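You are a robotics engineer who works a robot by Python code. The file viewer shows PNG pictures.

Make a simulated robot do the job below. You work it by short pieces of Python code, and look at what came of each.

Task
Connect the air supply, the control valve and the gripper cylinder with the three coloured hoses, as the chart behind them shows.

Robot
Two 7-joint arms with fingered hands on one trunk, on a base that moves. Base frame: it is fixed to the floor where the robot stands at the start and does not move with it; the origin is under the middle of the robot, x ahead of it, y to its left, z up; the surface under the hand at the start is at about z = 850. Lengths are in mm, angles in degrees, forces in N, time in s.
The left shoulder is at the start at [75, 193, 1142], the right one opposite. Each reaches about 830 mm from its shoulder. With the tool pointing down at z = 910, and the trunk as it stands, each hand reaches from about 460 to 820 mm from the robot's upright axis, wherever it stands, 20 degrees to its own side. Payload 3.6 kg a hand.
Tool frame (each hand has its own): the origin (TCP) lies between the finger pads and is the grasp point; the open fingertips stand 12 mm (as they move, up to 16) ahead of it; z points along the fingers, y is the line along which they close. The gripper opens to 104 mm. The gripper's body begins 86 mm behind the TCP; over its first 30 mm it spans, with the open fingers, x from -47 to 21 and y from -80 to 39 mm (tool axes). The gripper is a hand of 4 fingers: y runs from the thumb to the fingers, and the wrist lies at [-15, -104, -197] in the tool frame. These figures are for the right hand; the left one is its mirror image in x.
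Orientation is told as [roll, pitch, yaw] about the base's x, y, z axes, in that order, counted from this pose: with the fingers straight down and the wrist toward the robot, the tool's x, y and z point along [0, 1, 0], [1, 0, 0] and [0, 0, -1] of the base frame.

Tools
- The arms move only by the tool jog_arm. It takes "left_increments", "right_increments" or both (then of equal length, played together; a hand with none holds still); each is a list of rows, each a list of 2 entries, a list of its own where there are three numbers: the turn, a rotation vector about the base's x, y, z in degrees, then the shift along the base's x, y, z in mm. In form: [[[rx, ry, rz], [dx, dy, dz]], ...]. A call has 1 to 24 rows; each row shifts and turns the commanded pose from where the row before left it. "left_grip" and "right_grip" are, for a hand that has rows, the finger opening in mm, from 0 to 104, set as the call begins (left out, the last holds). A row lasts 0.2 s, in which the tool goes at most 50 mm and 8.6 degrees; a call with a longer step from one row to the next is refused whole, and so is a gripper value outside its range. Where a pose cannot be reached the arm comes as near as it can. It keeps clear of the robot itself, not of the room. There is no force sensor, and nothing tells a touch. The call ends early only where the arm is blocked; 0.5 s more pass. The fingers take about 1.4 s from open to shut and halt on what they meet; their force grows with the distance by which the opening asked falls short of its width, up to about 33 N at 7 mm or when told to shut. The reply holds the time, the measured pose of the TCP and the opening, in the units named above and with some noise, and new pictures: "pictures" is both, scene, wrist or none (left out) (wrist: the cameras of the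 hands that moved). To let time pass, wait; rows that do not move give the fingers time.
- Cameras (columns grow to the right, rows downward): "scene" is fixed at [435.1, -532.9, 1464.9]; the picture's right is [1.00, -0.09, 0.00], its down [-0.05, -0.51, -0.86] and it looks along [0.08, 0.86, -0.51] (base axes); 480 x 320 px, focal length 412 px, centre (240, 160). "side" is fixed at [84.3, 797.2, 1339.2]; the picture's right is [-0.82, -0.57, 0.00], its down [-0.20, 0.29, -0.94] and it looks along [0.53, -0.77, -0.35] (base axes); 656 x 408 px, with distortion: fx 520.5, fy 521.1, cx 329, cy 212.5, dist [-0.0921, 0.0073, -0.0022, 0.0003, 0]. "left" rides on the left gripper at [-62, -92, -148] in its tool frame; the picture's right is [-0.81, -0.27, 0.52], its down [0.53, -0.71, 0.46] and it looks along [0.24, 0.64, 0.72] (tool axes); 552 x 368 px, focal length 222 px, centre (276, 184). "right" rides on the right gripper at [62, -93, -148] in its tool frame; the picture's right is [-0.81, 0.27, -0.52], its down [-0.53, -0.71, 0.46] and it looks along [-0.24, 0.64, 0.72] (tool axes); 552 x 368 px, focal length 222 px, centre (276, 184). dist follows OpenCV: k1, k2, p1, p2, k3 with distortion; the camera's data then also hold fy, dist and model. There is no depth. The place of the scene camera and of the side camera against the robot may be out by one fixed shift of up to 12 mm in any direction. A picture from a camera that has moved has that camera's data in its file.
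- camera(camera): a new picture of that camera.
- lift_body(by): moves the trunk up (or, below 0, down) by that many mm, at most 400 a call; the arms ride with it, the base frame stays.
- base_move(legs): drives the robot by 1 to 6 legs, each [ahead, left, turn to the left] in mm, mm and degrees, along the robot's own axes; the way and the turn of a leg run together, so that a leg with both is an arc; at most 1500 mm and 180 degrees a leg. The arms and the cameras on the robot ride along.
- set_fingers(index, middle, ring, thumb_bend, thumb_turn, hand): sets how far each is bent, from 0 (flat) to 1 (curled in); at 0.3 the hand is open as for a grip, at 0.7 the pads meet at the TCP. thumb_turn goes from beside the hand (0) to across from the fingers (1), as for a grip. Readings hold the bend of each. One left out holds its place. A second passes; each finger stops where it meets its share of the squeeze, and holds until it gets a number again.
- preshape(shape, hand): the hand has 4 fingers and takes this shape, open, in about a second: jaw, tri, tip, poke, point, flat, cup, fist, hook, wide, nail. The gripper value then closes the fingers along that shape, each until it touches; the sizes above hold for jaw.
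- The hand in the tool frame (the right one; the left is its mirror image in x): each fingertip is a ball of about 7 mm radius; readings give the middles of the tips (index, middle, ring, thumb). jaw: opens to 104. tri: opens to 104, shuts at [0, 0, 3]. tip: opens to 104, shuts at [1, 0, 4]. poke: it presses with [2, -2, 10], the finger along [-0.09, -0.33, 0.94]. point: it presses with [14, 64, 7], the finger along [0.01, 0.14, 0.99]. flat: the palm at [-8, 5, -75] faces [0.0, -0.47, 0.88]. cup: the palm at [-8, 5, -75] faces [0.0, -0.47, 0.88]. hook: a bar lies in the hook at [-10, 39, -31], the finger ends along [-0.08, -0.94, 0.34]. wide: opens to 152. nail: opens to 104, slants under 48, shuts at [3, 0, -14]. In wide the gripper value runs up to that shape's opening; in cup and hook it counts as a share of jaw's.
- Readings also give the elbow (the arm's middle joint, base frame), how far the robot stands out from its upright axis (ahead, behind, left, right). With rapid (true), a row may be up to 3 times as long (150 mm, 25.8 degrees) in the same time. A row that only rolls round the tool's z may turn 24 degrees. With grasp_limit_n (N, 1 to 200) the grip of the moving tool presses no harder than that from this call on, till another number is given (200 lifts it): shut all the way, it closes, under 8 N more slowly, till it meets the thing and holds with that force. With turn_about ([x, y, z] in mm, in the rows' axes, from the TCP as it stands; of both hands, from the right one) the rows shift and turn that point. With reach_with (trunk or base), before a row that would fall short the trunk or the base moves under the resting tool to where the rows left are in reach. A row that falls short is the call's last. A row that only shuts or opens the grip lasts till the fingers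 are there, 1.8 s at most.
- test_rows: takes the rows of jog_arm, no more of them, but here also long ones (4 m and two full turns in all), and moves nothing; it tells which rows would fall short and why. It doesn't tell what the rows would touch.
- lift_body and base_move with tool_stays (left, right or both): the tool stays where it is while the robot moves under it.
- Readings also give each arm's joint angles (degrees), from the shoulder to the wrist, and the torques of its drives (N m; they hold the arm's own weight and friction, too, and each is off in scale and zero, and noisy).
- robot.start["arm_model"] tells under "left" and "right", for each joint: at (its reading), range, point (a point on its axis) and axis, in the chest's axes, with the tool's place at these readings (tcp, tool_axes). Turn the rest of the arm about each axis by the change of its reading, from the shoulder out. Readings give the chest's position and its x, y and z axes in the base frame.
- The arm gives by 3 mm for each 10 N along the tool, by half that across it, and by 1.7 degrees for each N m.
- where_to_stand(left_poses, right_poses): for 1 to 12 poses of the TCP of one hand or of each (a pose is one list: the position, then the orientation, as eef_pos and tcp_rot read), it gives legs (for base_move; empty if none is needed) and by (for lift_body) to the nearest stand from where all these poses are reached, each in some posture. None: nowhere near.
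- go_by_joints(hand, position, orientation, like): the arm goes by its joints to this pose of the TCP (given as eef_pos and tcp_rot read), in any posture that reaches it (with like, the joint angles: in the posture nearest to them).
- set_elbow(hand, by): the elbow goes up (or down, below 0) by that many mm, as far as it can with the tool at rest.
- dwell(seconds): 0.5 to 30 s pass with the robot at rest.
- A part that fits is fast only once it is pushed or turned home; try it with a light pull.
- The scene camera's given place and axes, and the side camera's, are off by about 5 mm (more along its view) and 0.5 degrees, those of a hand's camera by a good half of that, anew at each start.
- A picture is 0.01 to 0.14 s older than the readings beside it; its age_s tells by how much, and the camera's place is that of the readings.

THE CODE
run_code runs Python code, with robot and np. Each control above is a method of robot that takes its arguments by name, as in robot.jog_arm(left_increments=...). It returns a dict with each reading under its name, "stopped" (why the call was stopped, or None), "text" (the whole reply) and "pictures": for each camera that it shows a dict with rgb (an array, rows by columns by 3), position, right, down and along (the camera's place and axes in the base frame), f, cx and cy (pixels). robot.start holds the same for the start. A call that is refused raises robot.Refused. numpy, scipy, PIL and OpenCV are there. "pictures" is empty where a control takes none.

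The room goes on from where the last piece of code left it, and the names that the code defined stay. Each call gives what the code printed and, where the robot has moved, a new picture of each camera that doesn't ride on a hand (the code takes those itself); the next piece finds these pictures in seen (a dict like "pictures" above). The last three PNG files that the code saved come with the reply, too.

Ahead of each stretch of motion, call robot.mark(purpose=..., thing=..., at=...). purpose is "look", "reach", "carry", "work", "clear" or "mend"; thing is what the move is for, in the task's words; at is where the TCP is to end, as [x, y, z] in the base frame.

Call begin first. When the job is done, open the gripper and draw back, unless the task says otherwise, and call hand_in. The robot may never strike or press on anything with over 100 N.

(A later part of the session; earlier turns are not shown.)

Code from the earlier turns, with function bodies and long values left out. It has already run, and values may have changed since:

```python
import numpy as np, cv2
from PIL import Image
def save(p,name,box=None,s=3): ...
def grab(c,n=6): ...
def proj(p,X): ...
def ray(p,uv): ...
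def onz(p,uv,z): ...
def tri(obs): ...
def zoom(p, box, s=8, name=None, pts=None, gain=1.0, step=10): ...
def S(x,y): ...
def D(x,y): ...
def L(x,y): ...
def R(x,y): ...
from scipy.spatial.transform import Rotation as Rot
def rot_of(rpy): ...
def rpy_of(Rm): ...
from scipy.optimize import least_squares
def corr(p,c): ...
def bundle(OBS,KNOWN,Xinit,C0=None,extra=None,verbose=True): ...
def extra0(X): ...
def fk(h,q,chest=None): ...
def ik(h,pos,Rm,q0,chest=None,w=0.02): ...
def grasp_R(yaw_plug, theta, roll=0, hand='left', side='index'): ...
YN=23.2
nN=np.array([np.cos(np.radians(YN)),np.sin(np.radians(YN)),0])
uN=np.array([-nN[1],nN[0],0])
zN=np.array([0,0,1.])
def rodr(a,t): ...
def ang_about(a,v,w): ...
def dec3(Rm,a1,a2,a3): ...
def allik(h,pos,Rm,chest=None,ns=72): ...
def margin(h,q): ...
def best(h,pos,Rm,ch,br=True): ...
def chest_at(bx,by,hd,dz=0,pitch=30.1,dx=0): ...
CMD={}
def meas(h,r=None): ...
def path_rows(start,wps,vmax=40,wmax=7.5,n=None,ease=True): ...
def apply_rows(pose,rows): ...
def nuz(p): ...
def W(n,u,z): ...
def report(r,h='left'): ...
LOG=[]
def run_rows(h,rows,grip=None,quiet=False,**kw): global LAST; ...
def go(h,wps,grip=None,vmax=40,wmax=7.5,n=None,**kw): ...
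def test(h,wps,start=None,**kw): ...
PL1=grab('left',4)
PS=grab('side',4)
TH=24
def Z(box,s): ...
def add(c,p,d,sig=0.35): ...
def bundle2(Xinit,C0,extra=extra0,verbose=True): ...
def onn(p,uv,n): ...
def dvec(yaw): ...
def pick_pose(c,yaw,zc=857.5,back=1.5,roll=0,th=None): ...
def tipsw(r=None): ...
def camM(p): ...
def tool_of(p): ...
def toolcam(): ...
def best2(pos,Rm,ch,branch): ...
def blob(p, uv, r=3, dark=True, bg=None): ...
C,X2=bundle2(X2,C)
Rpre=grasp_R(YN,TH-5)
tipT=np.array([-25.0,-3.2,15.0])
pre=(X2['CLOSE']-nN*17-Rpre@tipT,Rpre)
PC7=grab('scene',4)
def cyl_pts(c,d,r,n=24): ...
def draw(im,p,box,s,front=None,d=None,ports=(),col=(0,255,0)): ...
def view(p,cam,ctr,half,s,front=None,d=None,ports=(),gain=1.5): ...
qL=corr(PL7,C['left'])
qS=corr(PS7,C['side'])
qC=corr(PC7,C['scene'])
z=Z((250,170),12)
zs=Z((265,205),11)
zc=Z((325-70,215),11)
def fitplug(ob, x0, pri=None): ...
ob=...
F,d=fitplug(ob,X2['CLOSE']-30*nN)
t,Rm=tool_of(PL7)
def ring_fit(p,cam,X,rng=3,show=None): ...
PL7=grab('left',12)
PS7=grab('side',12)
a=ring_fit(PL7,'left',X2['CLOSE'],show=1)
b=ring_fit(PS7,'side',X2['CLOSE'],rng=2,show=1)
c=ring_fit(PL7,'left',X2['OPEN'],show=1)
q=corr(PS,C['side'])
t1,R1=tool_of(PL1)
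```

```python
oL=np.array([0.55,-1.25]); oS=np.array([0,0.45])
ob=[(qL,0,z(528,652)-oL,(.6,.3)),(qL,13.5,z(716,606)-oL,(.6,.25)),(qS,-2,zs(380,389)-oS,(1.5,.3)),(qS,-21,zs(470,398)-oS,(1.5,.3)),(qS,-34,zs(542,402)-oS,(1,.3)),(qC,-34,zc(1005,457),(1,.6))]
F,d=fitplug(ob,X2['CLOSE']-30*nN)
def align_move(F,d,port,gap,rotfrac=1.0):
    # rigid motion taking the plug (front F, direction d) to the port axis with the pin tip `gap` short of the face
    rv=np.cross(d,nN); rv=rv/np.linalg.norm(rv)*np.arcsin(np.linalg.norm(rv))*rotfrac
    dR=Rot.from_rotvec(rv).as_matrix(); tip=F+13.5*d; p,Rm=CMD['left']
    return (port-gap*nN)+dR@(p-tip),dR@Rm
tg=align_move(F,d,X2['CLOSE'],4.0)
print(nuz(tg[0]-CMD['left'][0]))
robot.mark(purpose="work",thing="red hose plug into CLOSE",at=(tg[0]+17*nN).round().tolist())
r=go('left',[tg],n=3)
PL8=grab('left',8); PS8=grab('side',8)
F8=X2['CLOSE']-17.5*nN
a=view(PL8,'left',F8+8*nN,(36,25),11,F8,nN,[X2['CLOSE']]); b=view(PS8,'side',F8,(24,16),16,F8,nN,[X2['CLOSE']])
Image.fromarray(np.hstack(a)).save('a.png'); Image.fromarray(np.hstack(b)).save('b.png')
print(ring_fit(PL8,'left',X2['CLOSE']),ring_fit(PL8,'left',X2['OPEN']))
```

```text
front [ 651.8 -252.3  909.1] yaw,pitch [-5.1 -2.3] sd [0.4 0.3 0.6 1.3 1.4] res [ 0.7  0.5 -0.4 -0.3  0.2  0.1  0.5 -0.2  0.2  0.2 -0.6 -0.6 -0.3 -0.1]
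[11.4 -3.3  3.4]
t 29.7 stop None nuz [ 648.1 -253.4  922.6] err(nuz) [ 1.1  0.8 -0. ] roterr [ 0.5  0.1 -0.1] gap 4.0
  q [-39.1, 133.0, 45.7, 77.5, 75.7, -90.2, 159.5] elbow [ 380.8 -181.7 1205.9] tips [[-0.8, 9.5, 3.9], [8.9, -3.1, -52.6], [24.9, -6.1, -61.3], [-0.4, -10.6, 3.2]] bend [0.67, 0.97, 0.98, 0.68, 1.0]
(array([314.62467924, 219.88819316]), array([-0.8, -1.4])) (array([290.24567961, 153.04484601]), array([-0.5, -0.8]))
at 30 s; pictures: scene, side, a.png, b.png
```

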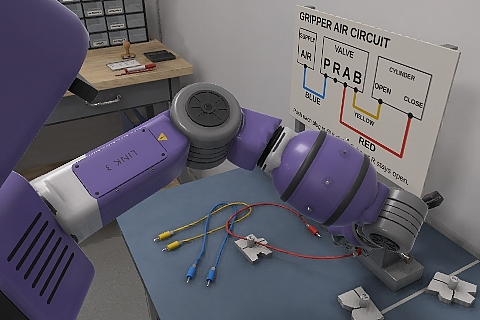

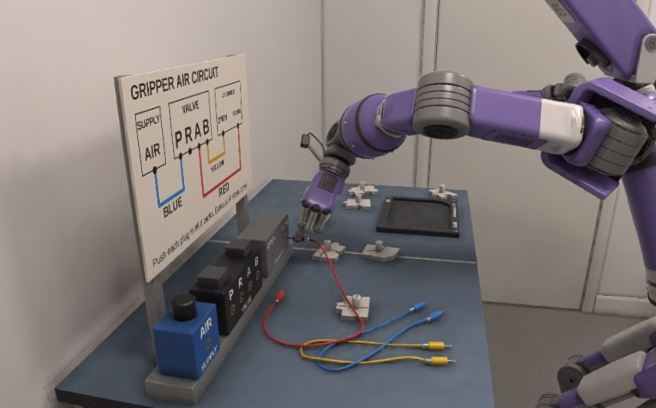

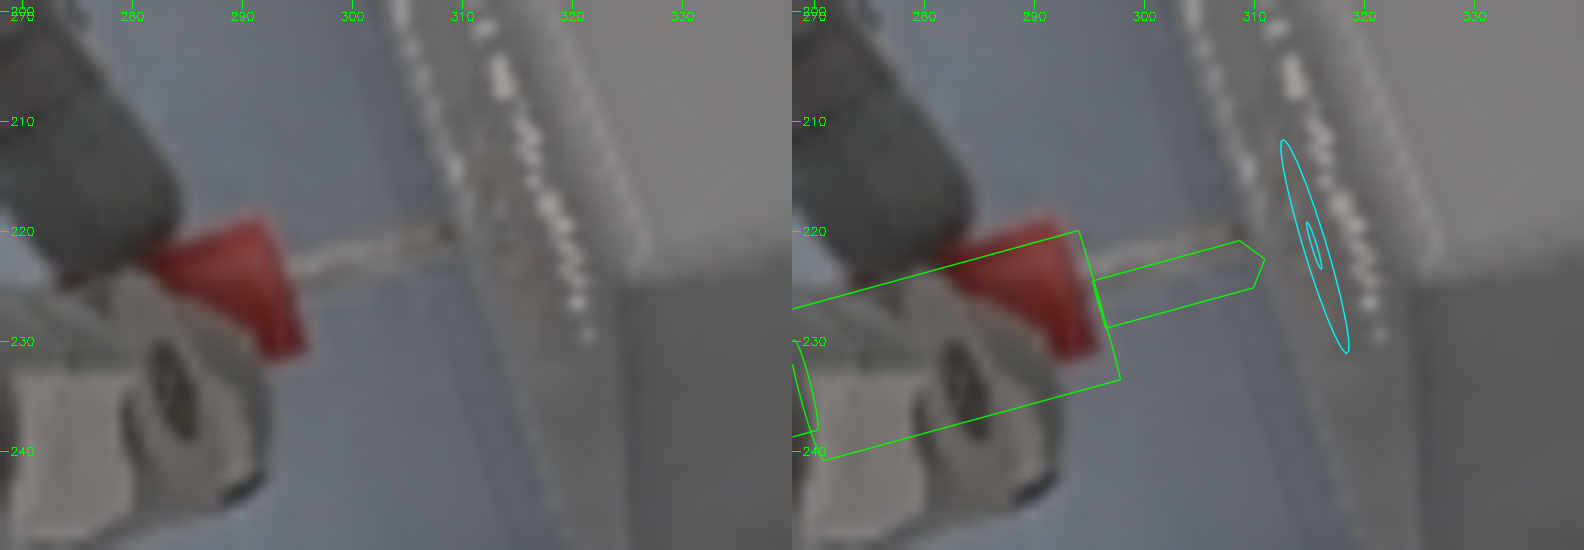

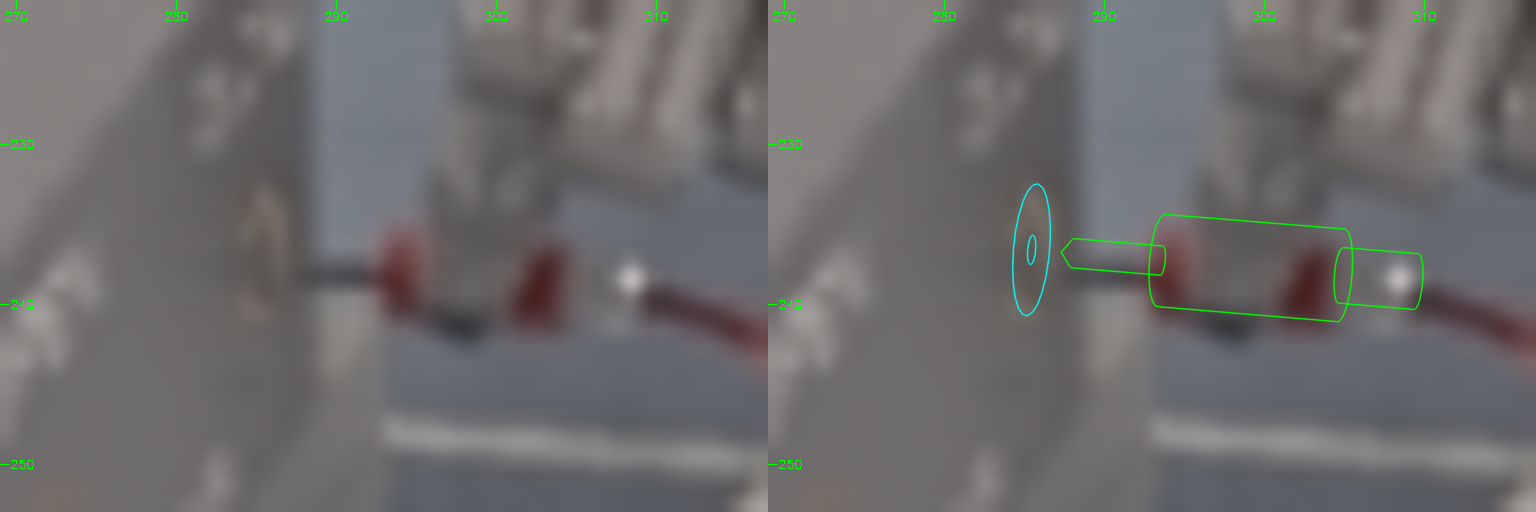

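```python
def shift(v,n=1,**kw):
    v=np.array(v,float); rows=[[[0,0,0],(W(*r_)).tolist()] for r_ in (np.atleast_2d(v) if v.ndim==2 else np.tile(v/n,(n,1)))]
    return run_rows('left',rows,**kw)
r=shift([[1.5,-0.8,0.1],[3.5,0,0],[4,0,0]]); print(r['left_joint torques'],LOG[-2]['left_joint torques'])
PL9=grab('left',6); PS9=grab('side',6)
F8=X2['CLOSE']-8.5*nN
a=view(PL9,'left',F8+4*nN,(36,25),11,F8,nN,[X2['CLOSE']]); b=view(PS9,'side',F8,(24,16),16,F8,nN,[X2['CLOSE']])
Image.fromarray(np.hstack(a)).save('a.png'); Image.fromarray(np.hstack(b)).save('b.png')
```

```text
t 30.7 stop None nuz [ 655.4 -254.9  922.7] err(nuz) [-0.6  0.1 -0. ] roterr [ 0.6  0.2 -0.1] gap 4.0
  q [-40.1, 134.2, 46.0, 74.5, 76.2, -89.5, 157.9] elbow [ 379.5 -183.9 1204.6] tips [[-0.8, 9.5, 3.9], [8.9, -3.1, -52.6], [24.9, -6.1, -61.3], [-1.7, -10.0, 3.6]] bend [0.67, 0.97, 0.98, 0.68, 1.0]
[15.98, 4.01, 5.64, -3.11, -1.11, 0.04, -0.05] [14.62, 4.64, 5.27, -3.25, -0.58, -0.29, -0.19]
at 31 s; pictures: scene, side, a.png, b.png
```

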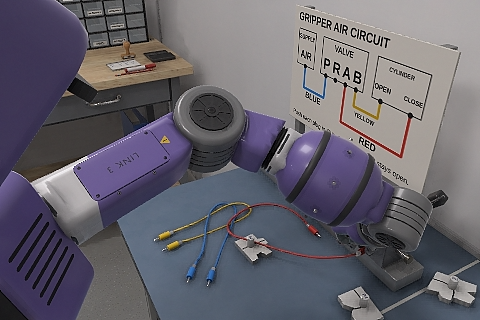

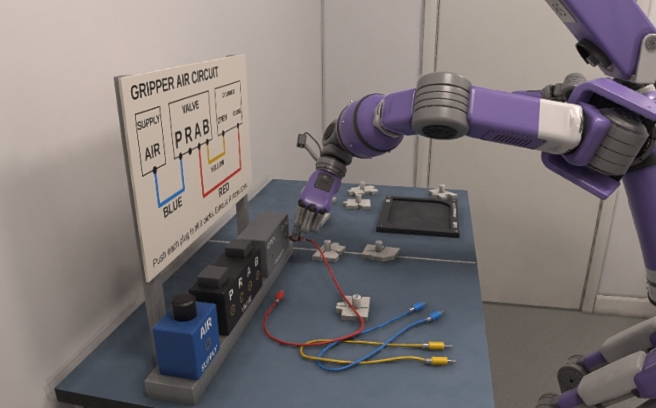

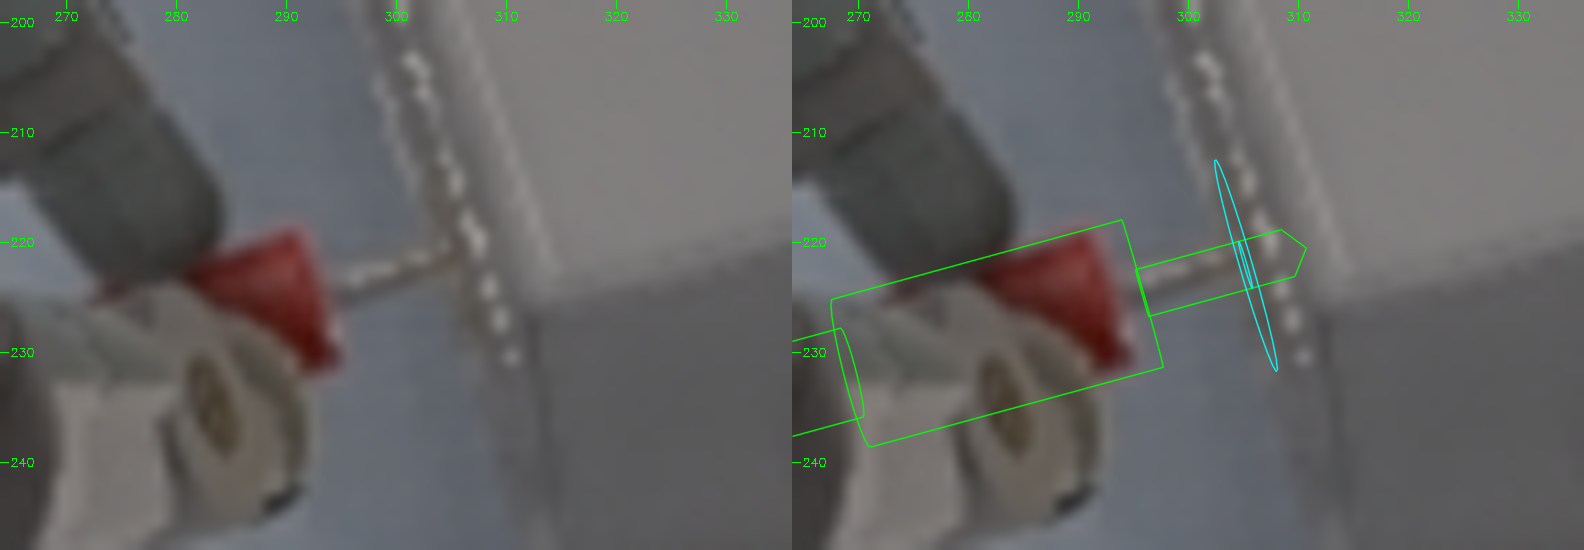

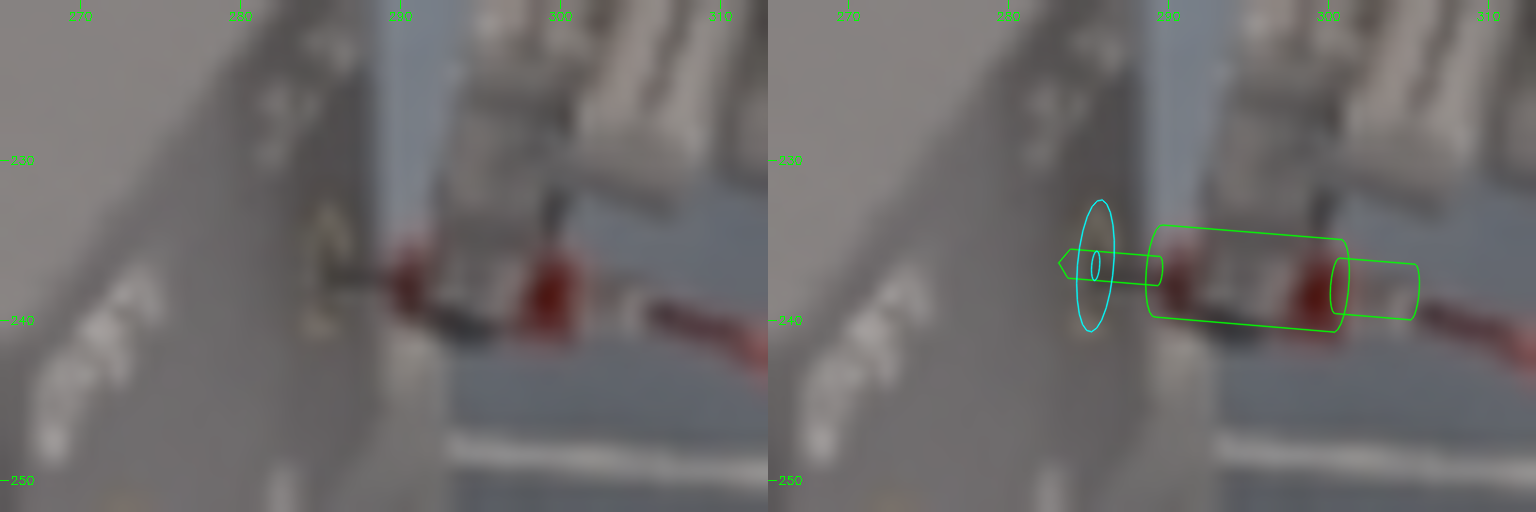

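```python
r=shift([[3,0,0],[3,0,0]]); print(r['left_joint torques'])
def look(port,gap,n=6,names=('a.png','b.png'),scene=False):
    global PLx,PSx,PCx
    PLx=grab('left',n); PSx=grab('side',n)
    F8=X2[port]-gap*nN
    a=view(PLx,'left',F8+4*nN,(36,25),11,F8,nN,[X2[port]]); b=view(PSx,'side',F8-8*nN,(24,16),16,F8,nN,[X2[port]])
    Image.fromarray(np.hstack(a)).save(names[0]); Image.fromarray(np.hstack(b)).save(names[1])
    if scene:
        PCx=grab('scene',n); Image.fromarray(np.hstack(view(PCx,'scene',F8-8*nN,(24,16),16,F8,nN,[X2[port]]))).save('c.png')
look('CLOSE',4)
```

```text
t 31.6 stop None nuz [ 662.8 -253.9  925.3] err(nuz) [0.7 1.1 2.6] roterr [ 0.4 -0.   0. ] gap 0.8
  q [-40.6, 135.0, 46.2, 72.2, 76.5, -89.0, 156.6] elbow [ 383.5 -190.2 1200.3] tips [[-1.6, 6.1, 4.3], [7.6, -3.8, -50.9], [25.7, -5.7, -60.2], [0.8, -6.4, 2.1]] bend [0.7, 0.96, 0.98, 0.71, 1.0]
[14.75, 3.75, 4.77, -2.86, -0.7, 0.17, -0.13]
at 32 s; pictures: scene, side, a.png, b.png
```

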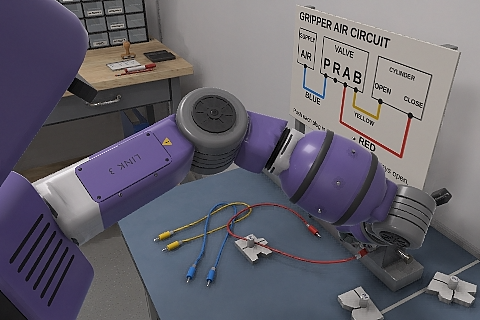

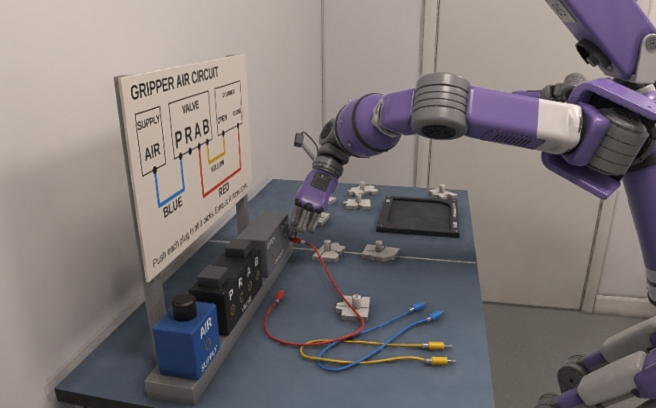

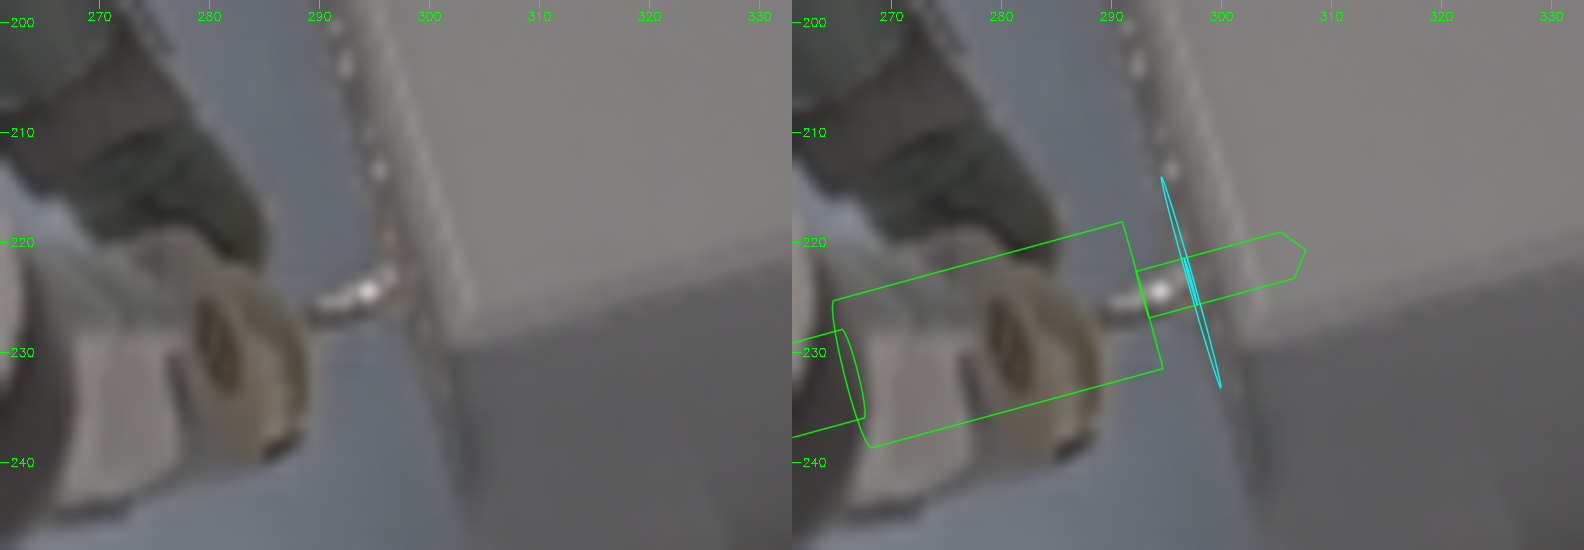

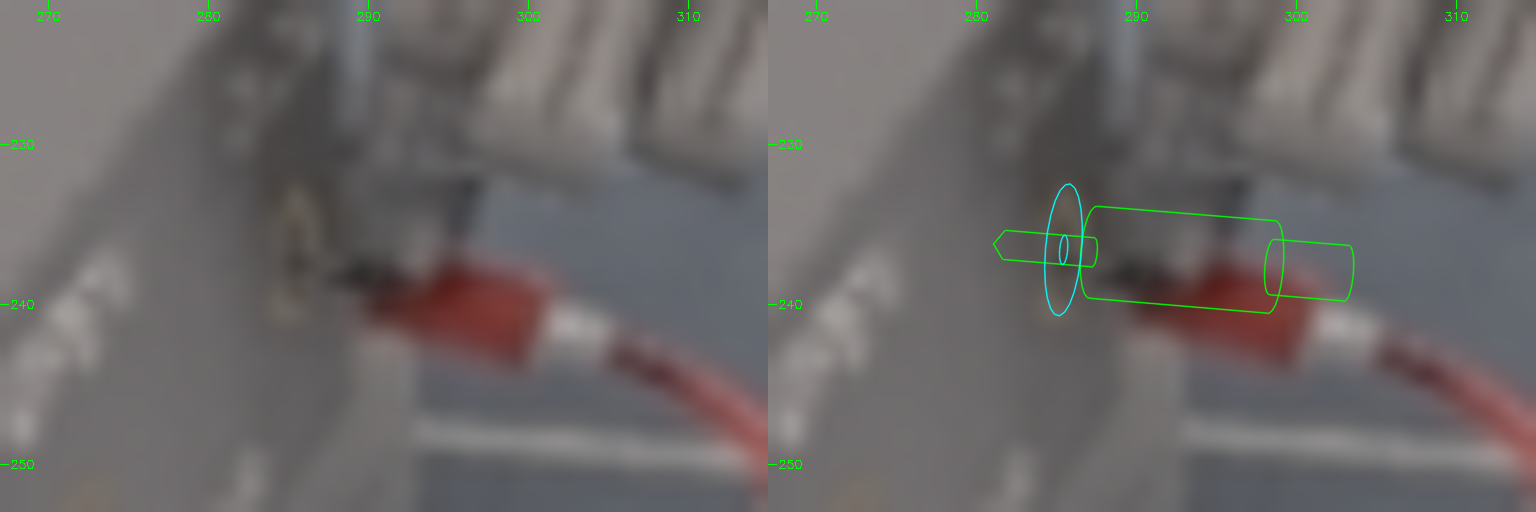

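```python
PLa=grab('left',8); PSa=grab('side',10); PCa=grab('scene',8)
print(nuz(tool_of(PLa)[0]),nuz(CMD['left'][0]))
zoom(PLa,(255,195,315,250),16,'a.png',gain=1.7)
zoom(PSa,(275,220,320,255),24,'b.png',gain=1.7)
zoom(PCa,(335,230,385,275),20,'c.png',gain=1.7)
print(ring_fit(PLa,'left',X2['CLOSE']),ring_fit(PLa,'left',X2['OPEN']))
```

```text
[ 663.8 -255.5  924.3] [ 662.  -255.   922.7]
(array([297.16372326, 220.54864912]), array([ 2.66453526e-15, -3.00000000e+00])) (array([278.04178786, 156.11248316]), array([ 1. , -0.2]))
at 32 s; pictures: a.png, b.png, c.png
```

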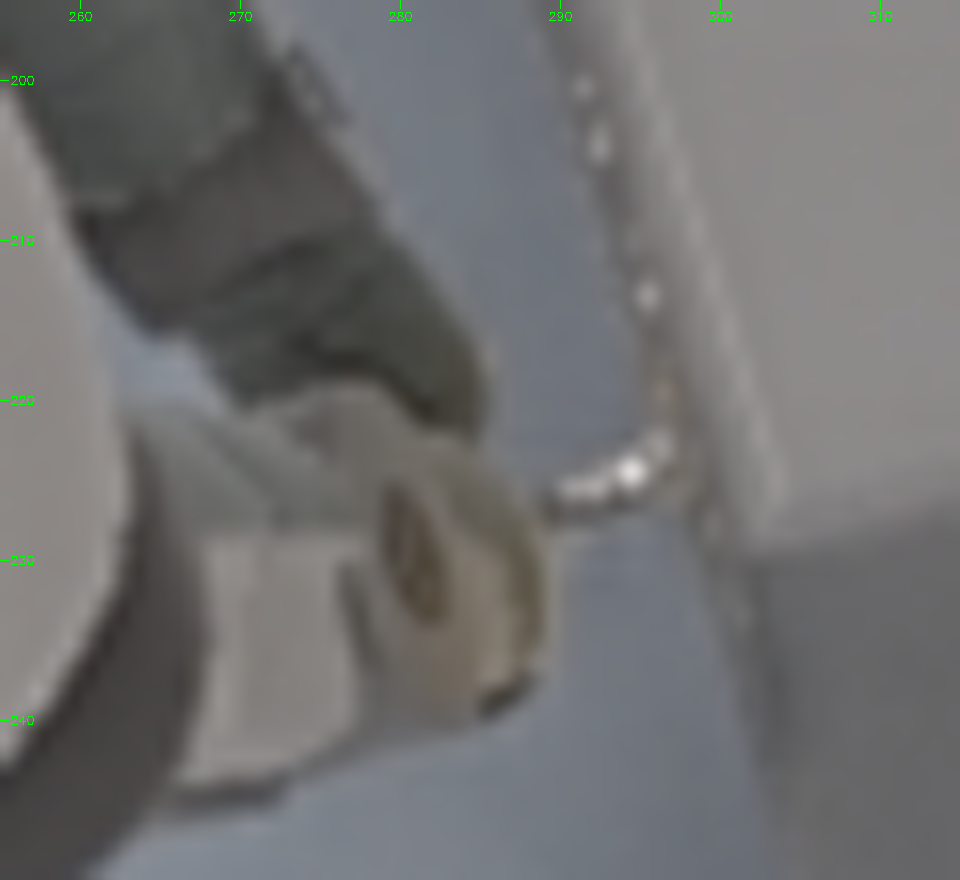

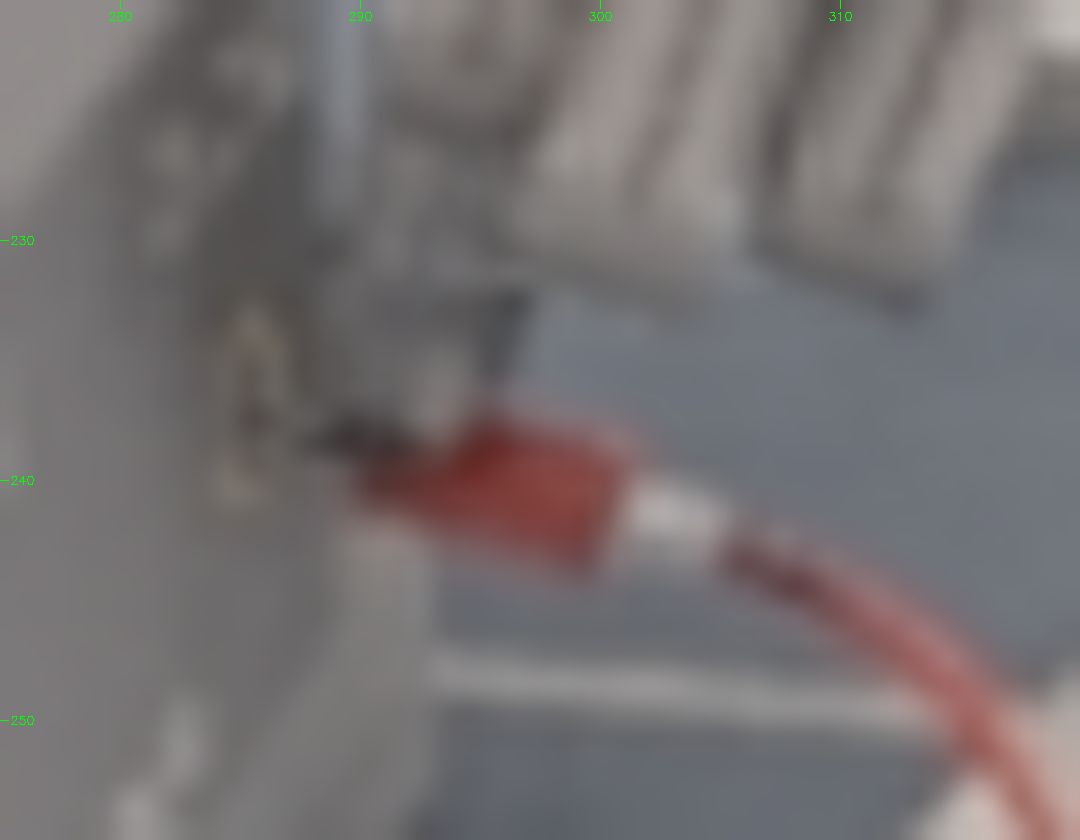

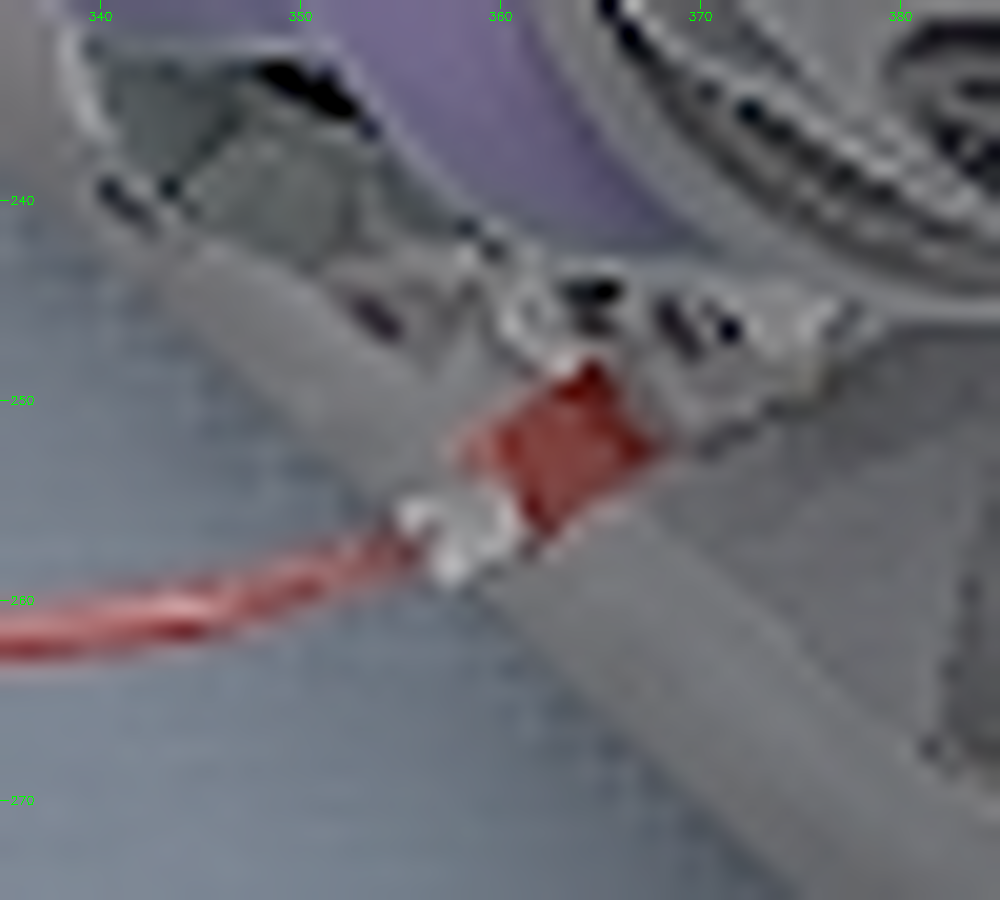

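```python
qL=corr(PLa,C['left']); qS=corr(PSa,C['side']); qC=corr(PCa,C['scene'])
zl=Z((255,195),16); zs=Z((275,220),24); zc=Z((335,230),20)
port=X2['CLOSE']
def pri(F,d):
    s_=((port-F)@nN)/(d@nN); e=F+s_*d-port
    return [e@uN/0.7,e[2]/0.7]
ob=[(qL,2,zl(560,505),(2,.4)),(qS,-24,zs(612,503)-oS,(.5,.3)),(qS,-34,zs(722,545)-oS,(.5,.3)),(qS,-12,zs(490,478)-oS,(2,.4)),(qC,-24,zc(508,492),(.7,.5)),(qC,-34,zc(410,545),(.7,.5))]
F,d=fitplug(ob,port-10*nN,pri); print('centre',nuz(F-12*d),'tips',[nuz(t) for t in tipsw()[[0,3]]])
a=view(PLa,'left',F,(30,22),12,F,d,[port]); b=view(PSa,'side',F-8*nN,(24,16),16,F,d,[port]); c=view(PCa,'scene',F-8*nN,(24,16),16,F,d,[port])
Image.fromarray(np.hstack(a)).save('a.png'); Image.fromarray(np.hstack(b)).save('b.png'); Image.fromarray(np.hstack(c)).save('c.png')
```

```text
front [ 672.3 -254.4  911.2] yaw,pitch [ 2.1 12.9] sd [0.6 0.4 0.4 1.3 1.2] res [-0.1  0.2  0.3  1.2  0.4 -0.3 -0.1 -0.4 -0.1 -0.6  1.1 -0.3  0.1  0.6
  0.1  0.1]
centre [ 660.6 -254.8  908.5] tips [array([ 665.3, -247.6,  921.9]), array([ 663.4, -260.3,  923. ])]
at 32 s; pictures: a.png, b.png, c.png
```

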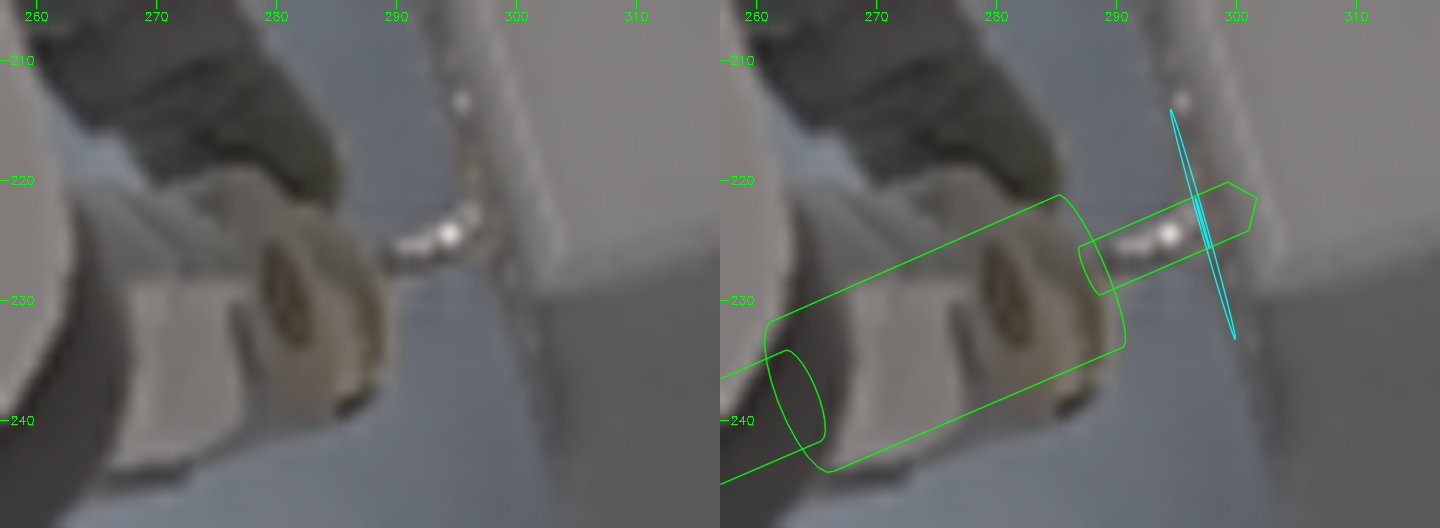

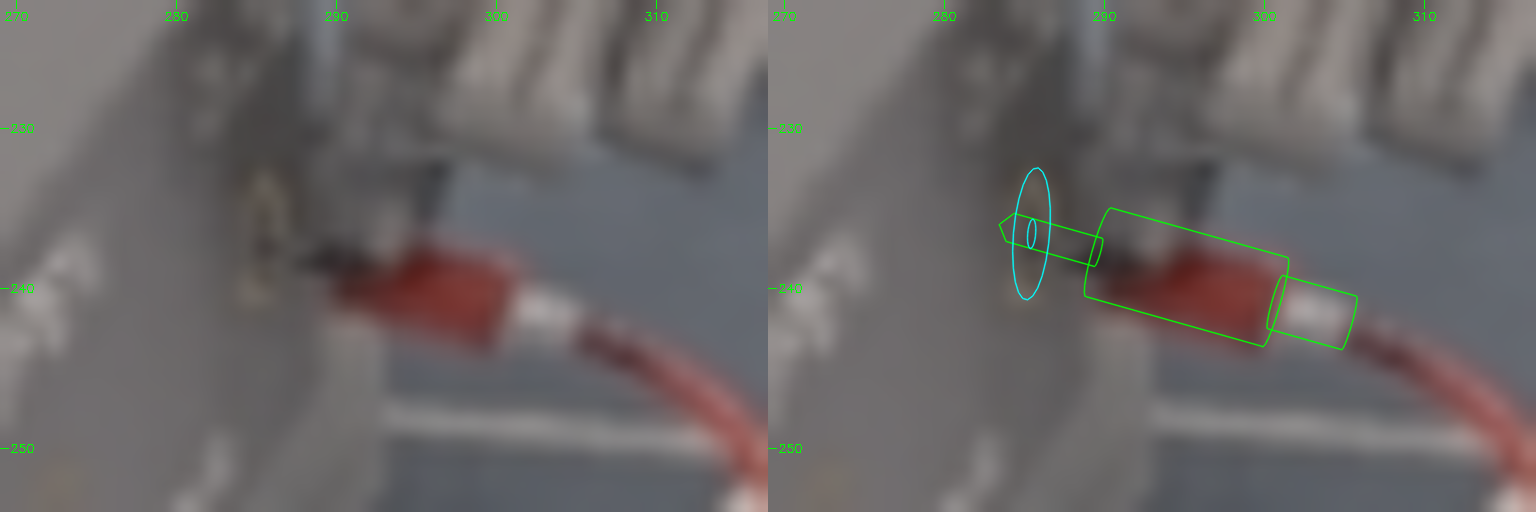

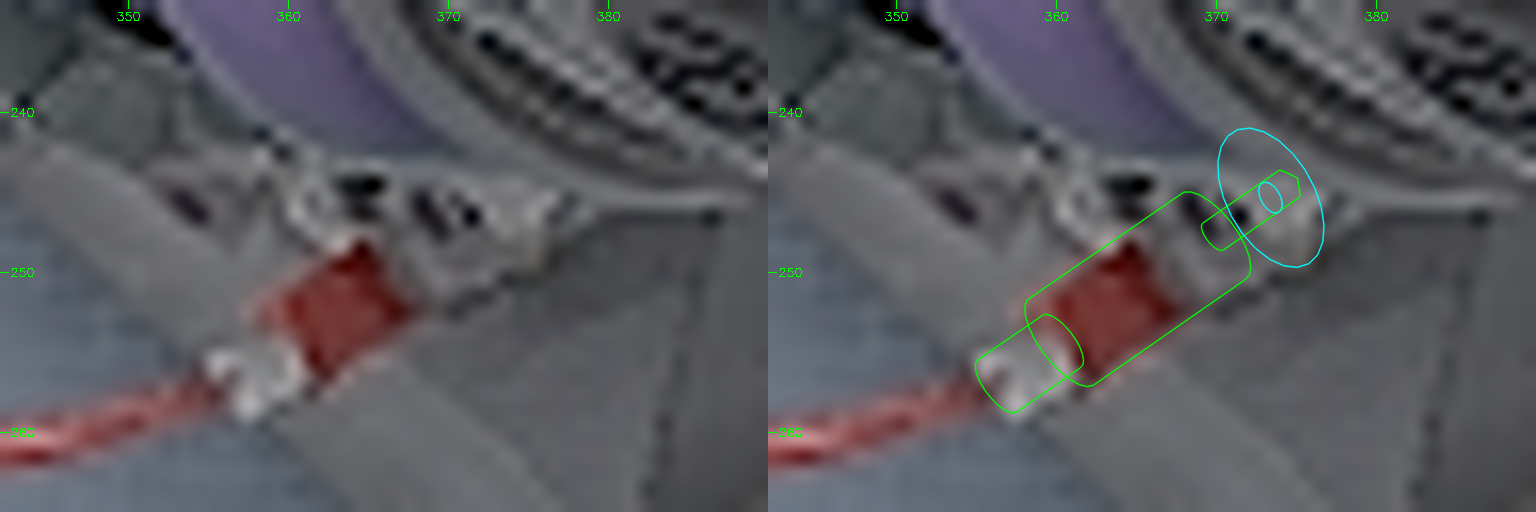

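```python
robot.mark(purpose="mend",thing="red hose plug in CLOSE: grip anew, deeper",at=W(658,-254,915).round().tolist())
r=shift([[0,0,0],[-1.5,0,0],[-2.5,0,-3],[-1,0,-3]],grip=23)
print([nuz(t) for t in tipsw()[[0,3]]])
look('CLOSE',9,scene=True)
```

```text
t 33.8 stop None nuz [ 658.4 -253.9  917. ] err(nuz) [1.4 1.1 0.3] roterr [ 0.4 -0.   0. ] gap 26.3
  q [-40.9, 134.6, 45.9, 73.6, 76.2, -88.8, 157.9] elbow [ 380.4 -189.3 1203.6] tips [[-1.0, 18.8, 4.4], [7.6, -4.3, -47.3], [25.1, -6.6, -55.0], [-0.2, -19.8, 2.7]] bend [0.61, 0.93, 0.95, 0.6, 1.0]
[array([ 659.3, -234.9,  913.4]), array([ 661.3, -273.5,  914.5])]
at 34 s; pictures: scene, side, a.png, b.png, c.png
```

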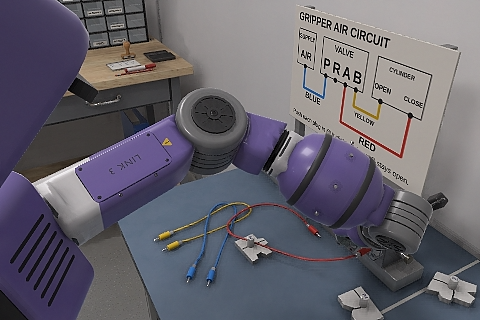

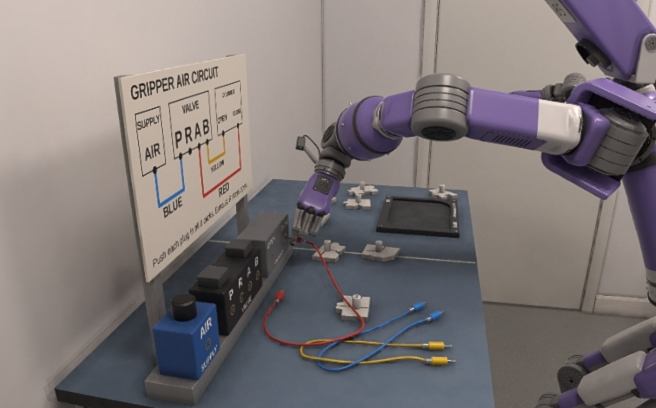

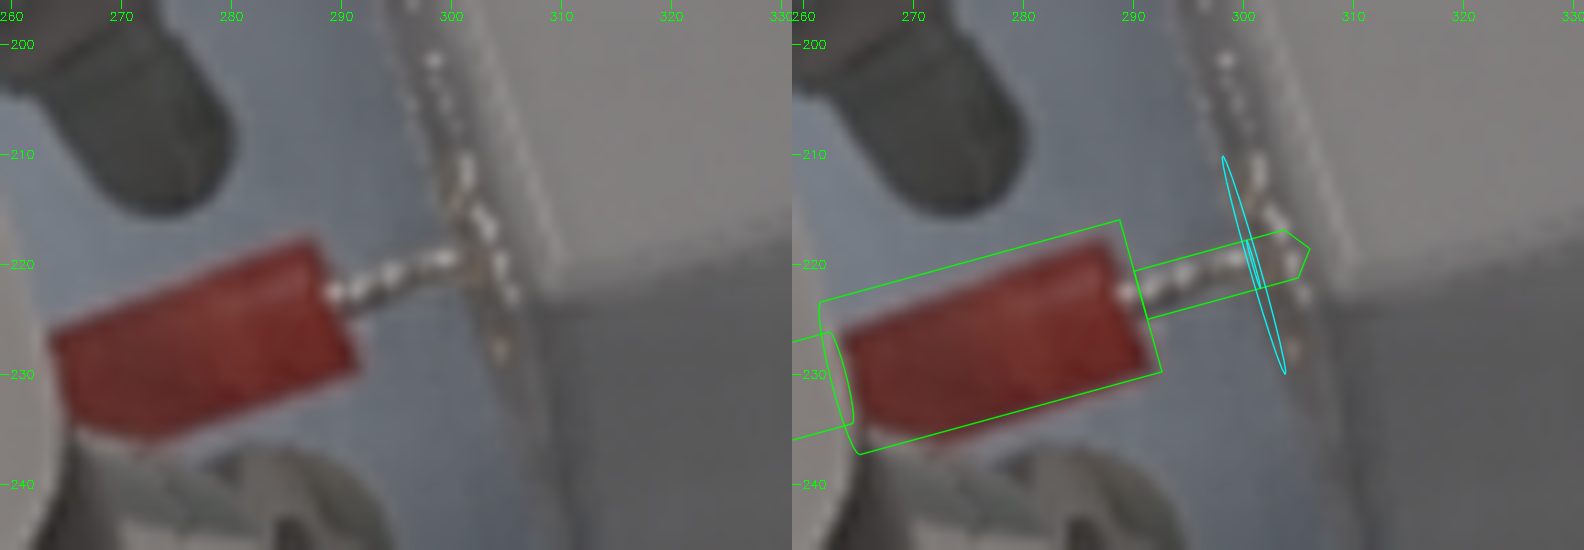

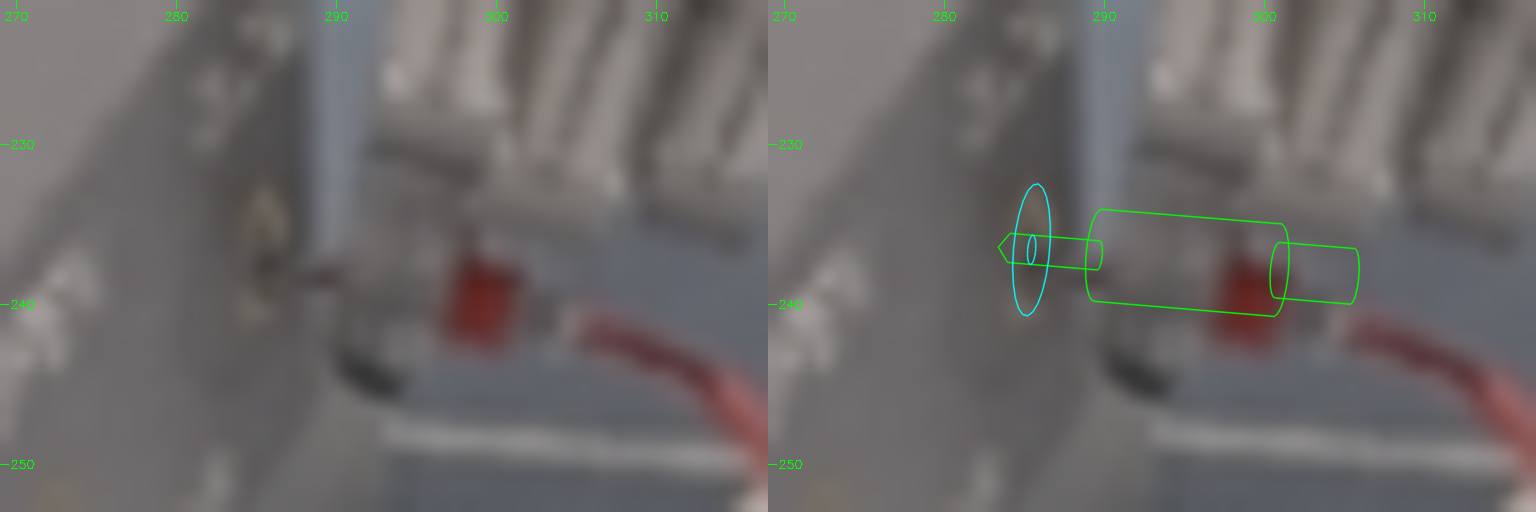

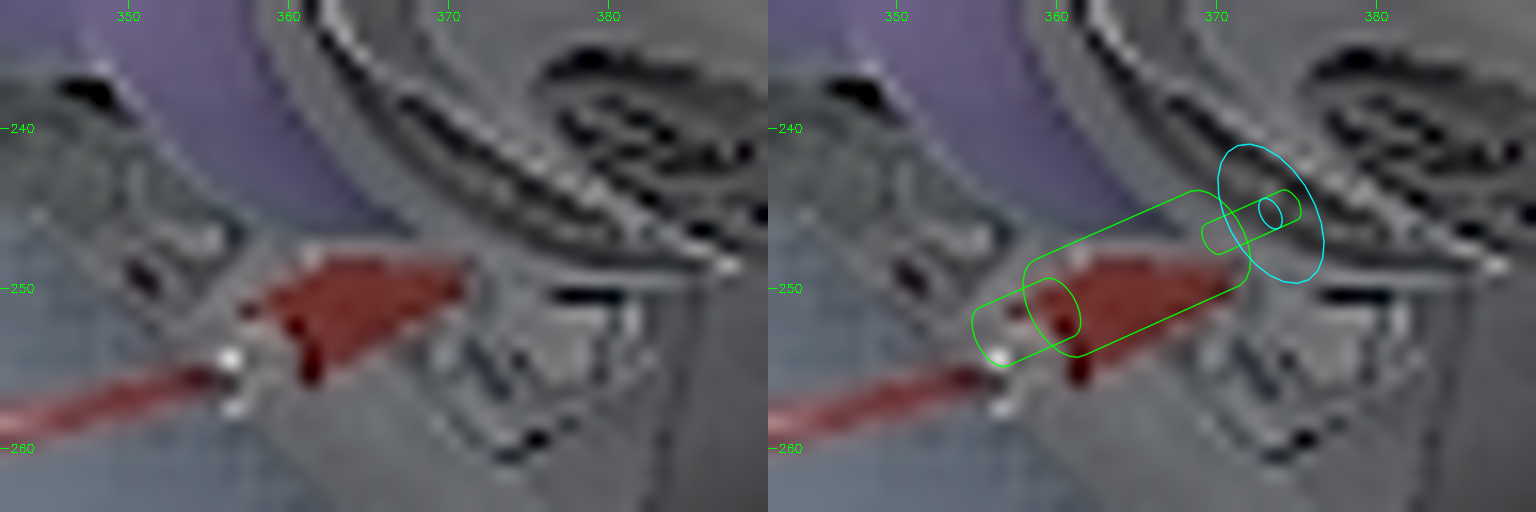

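```python
r=shift([[-1.2,0,-4.2]])
print([nuz(t) for t in tipsw()[[0,3]]])
r=shift([[0,0,0]],grip=0,grasp_limit_n=30)
print([nuz(t) for t in tipsw()[[0,3]]])
look('CLOSE',9,scene=True)
```

```text
t 34.3 stop None nuz [ 656.3 -254.1  912. ] err(nuz) [ 0.5  1.  -0.5] roterr [ 0.4 -0.   0. ] gap 26.3
  q [-41.3, 134.5, 45.8, 74.0, 76.1, -88.5, 158.5] elbow [ 380.4 -187.2 1199. ] tips [[-1.0, 18.8, 4.4], [7.6, -4.3, -47.3], [25.1, -6.6, -55.0], [-0.2, -19.8, 2.7]] bend [0.61, 0.93, 0.95, 0.6, 1.0]
[array([ 657.1, -235.1,  908.4]), array([ 659.2, -273.7,  909.5])]
t 36.0 stop None nuz [ 657.1 -253.5  912. ] err(nuz) [ 1.3  1.6 -0.5] roterr [0.6 0.3 0. ] gap 6.8
  q [-41.4, 134.5, 45.8, 73.9, 76.1, -88.5, 158.5] elbow [ 377.6 -186.5 1197.3] tips [[-2.7, 0.9, 1.4], [7.5, -3.2, -52.0], [24.8, -7.2, -59.8], [4.3, -1.1, -0.7]] bend [0.72, 0.96, 0.98, 0.68, 1.0]
[array([ 660. , -252.3,  911.7]), array([ 652.9, -254.9,  911.1])]
at 37 s; pictures: scene, side, a.png, b.png, c.png
```

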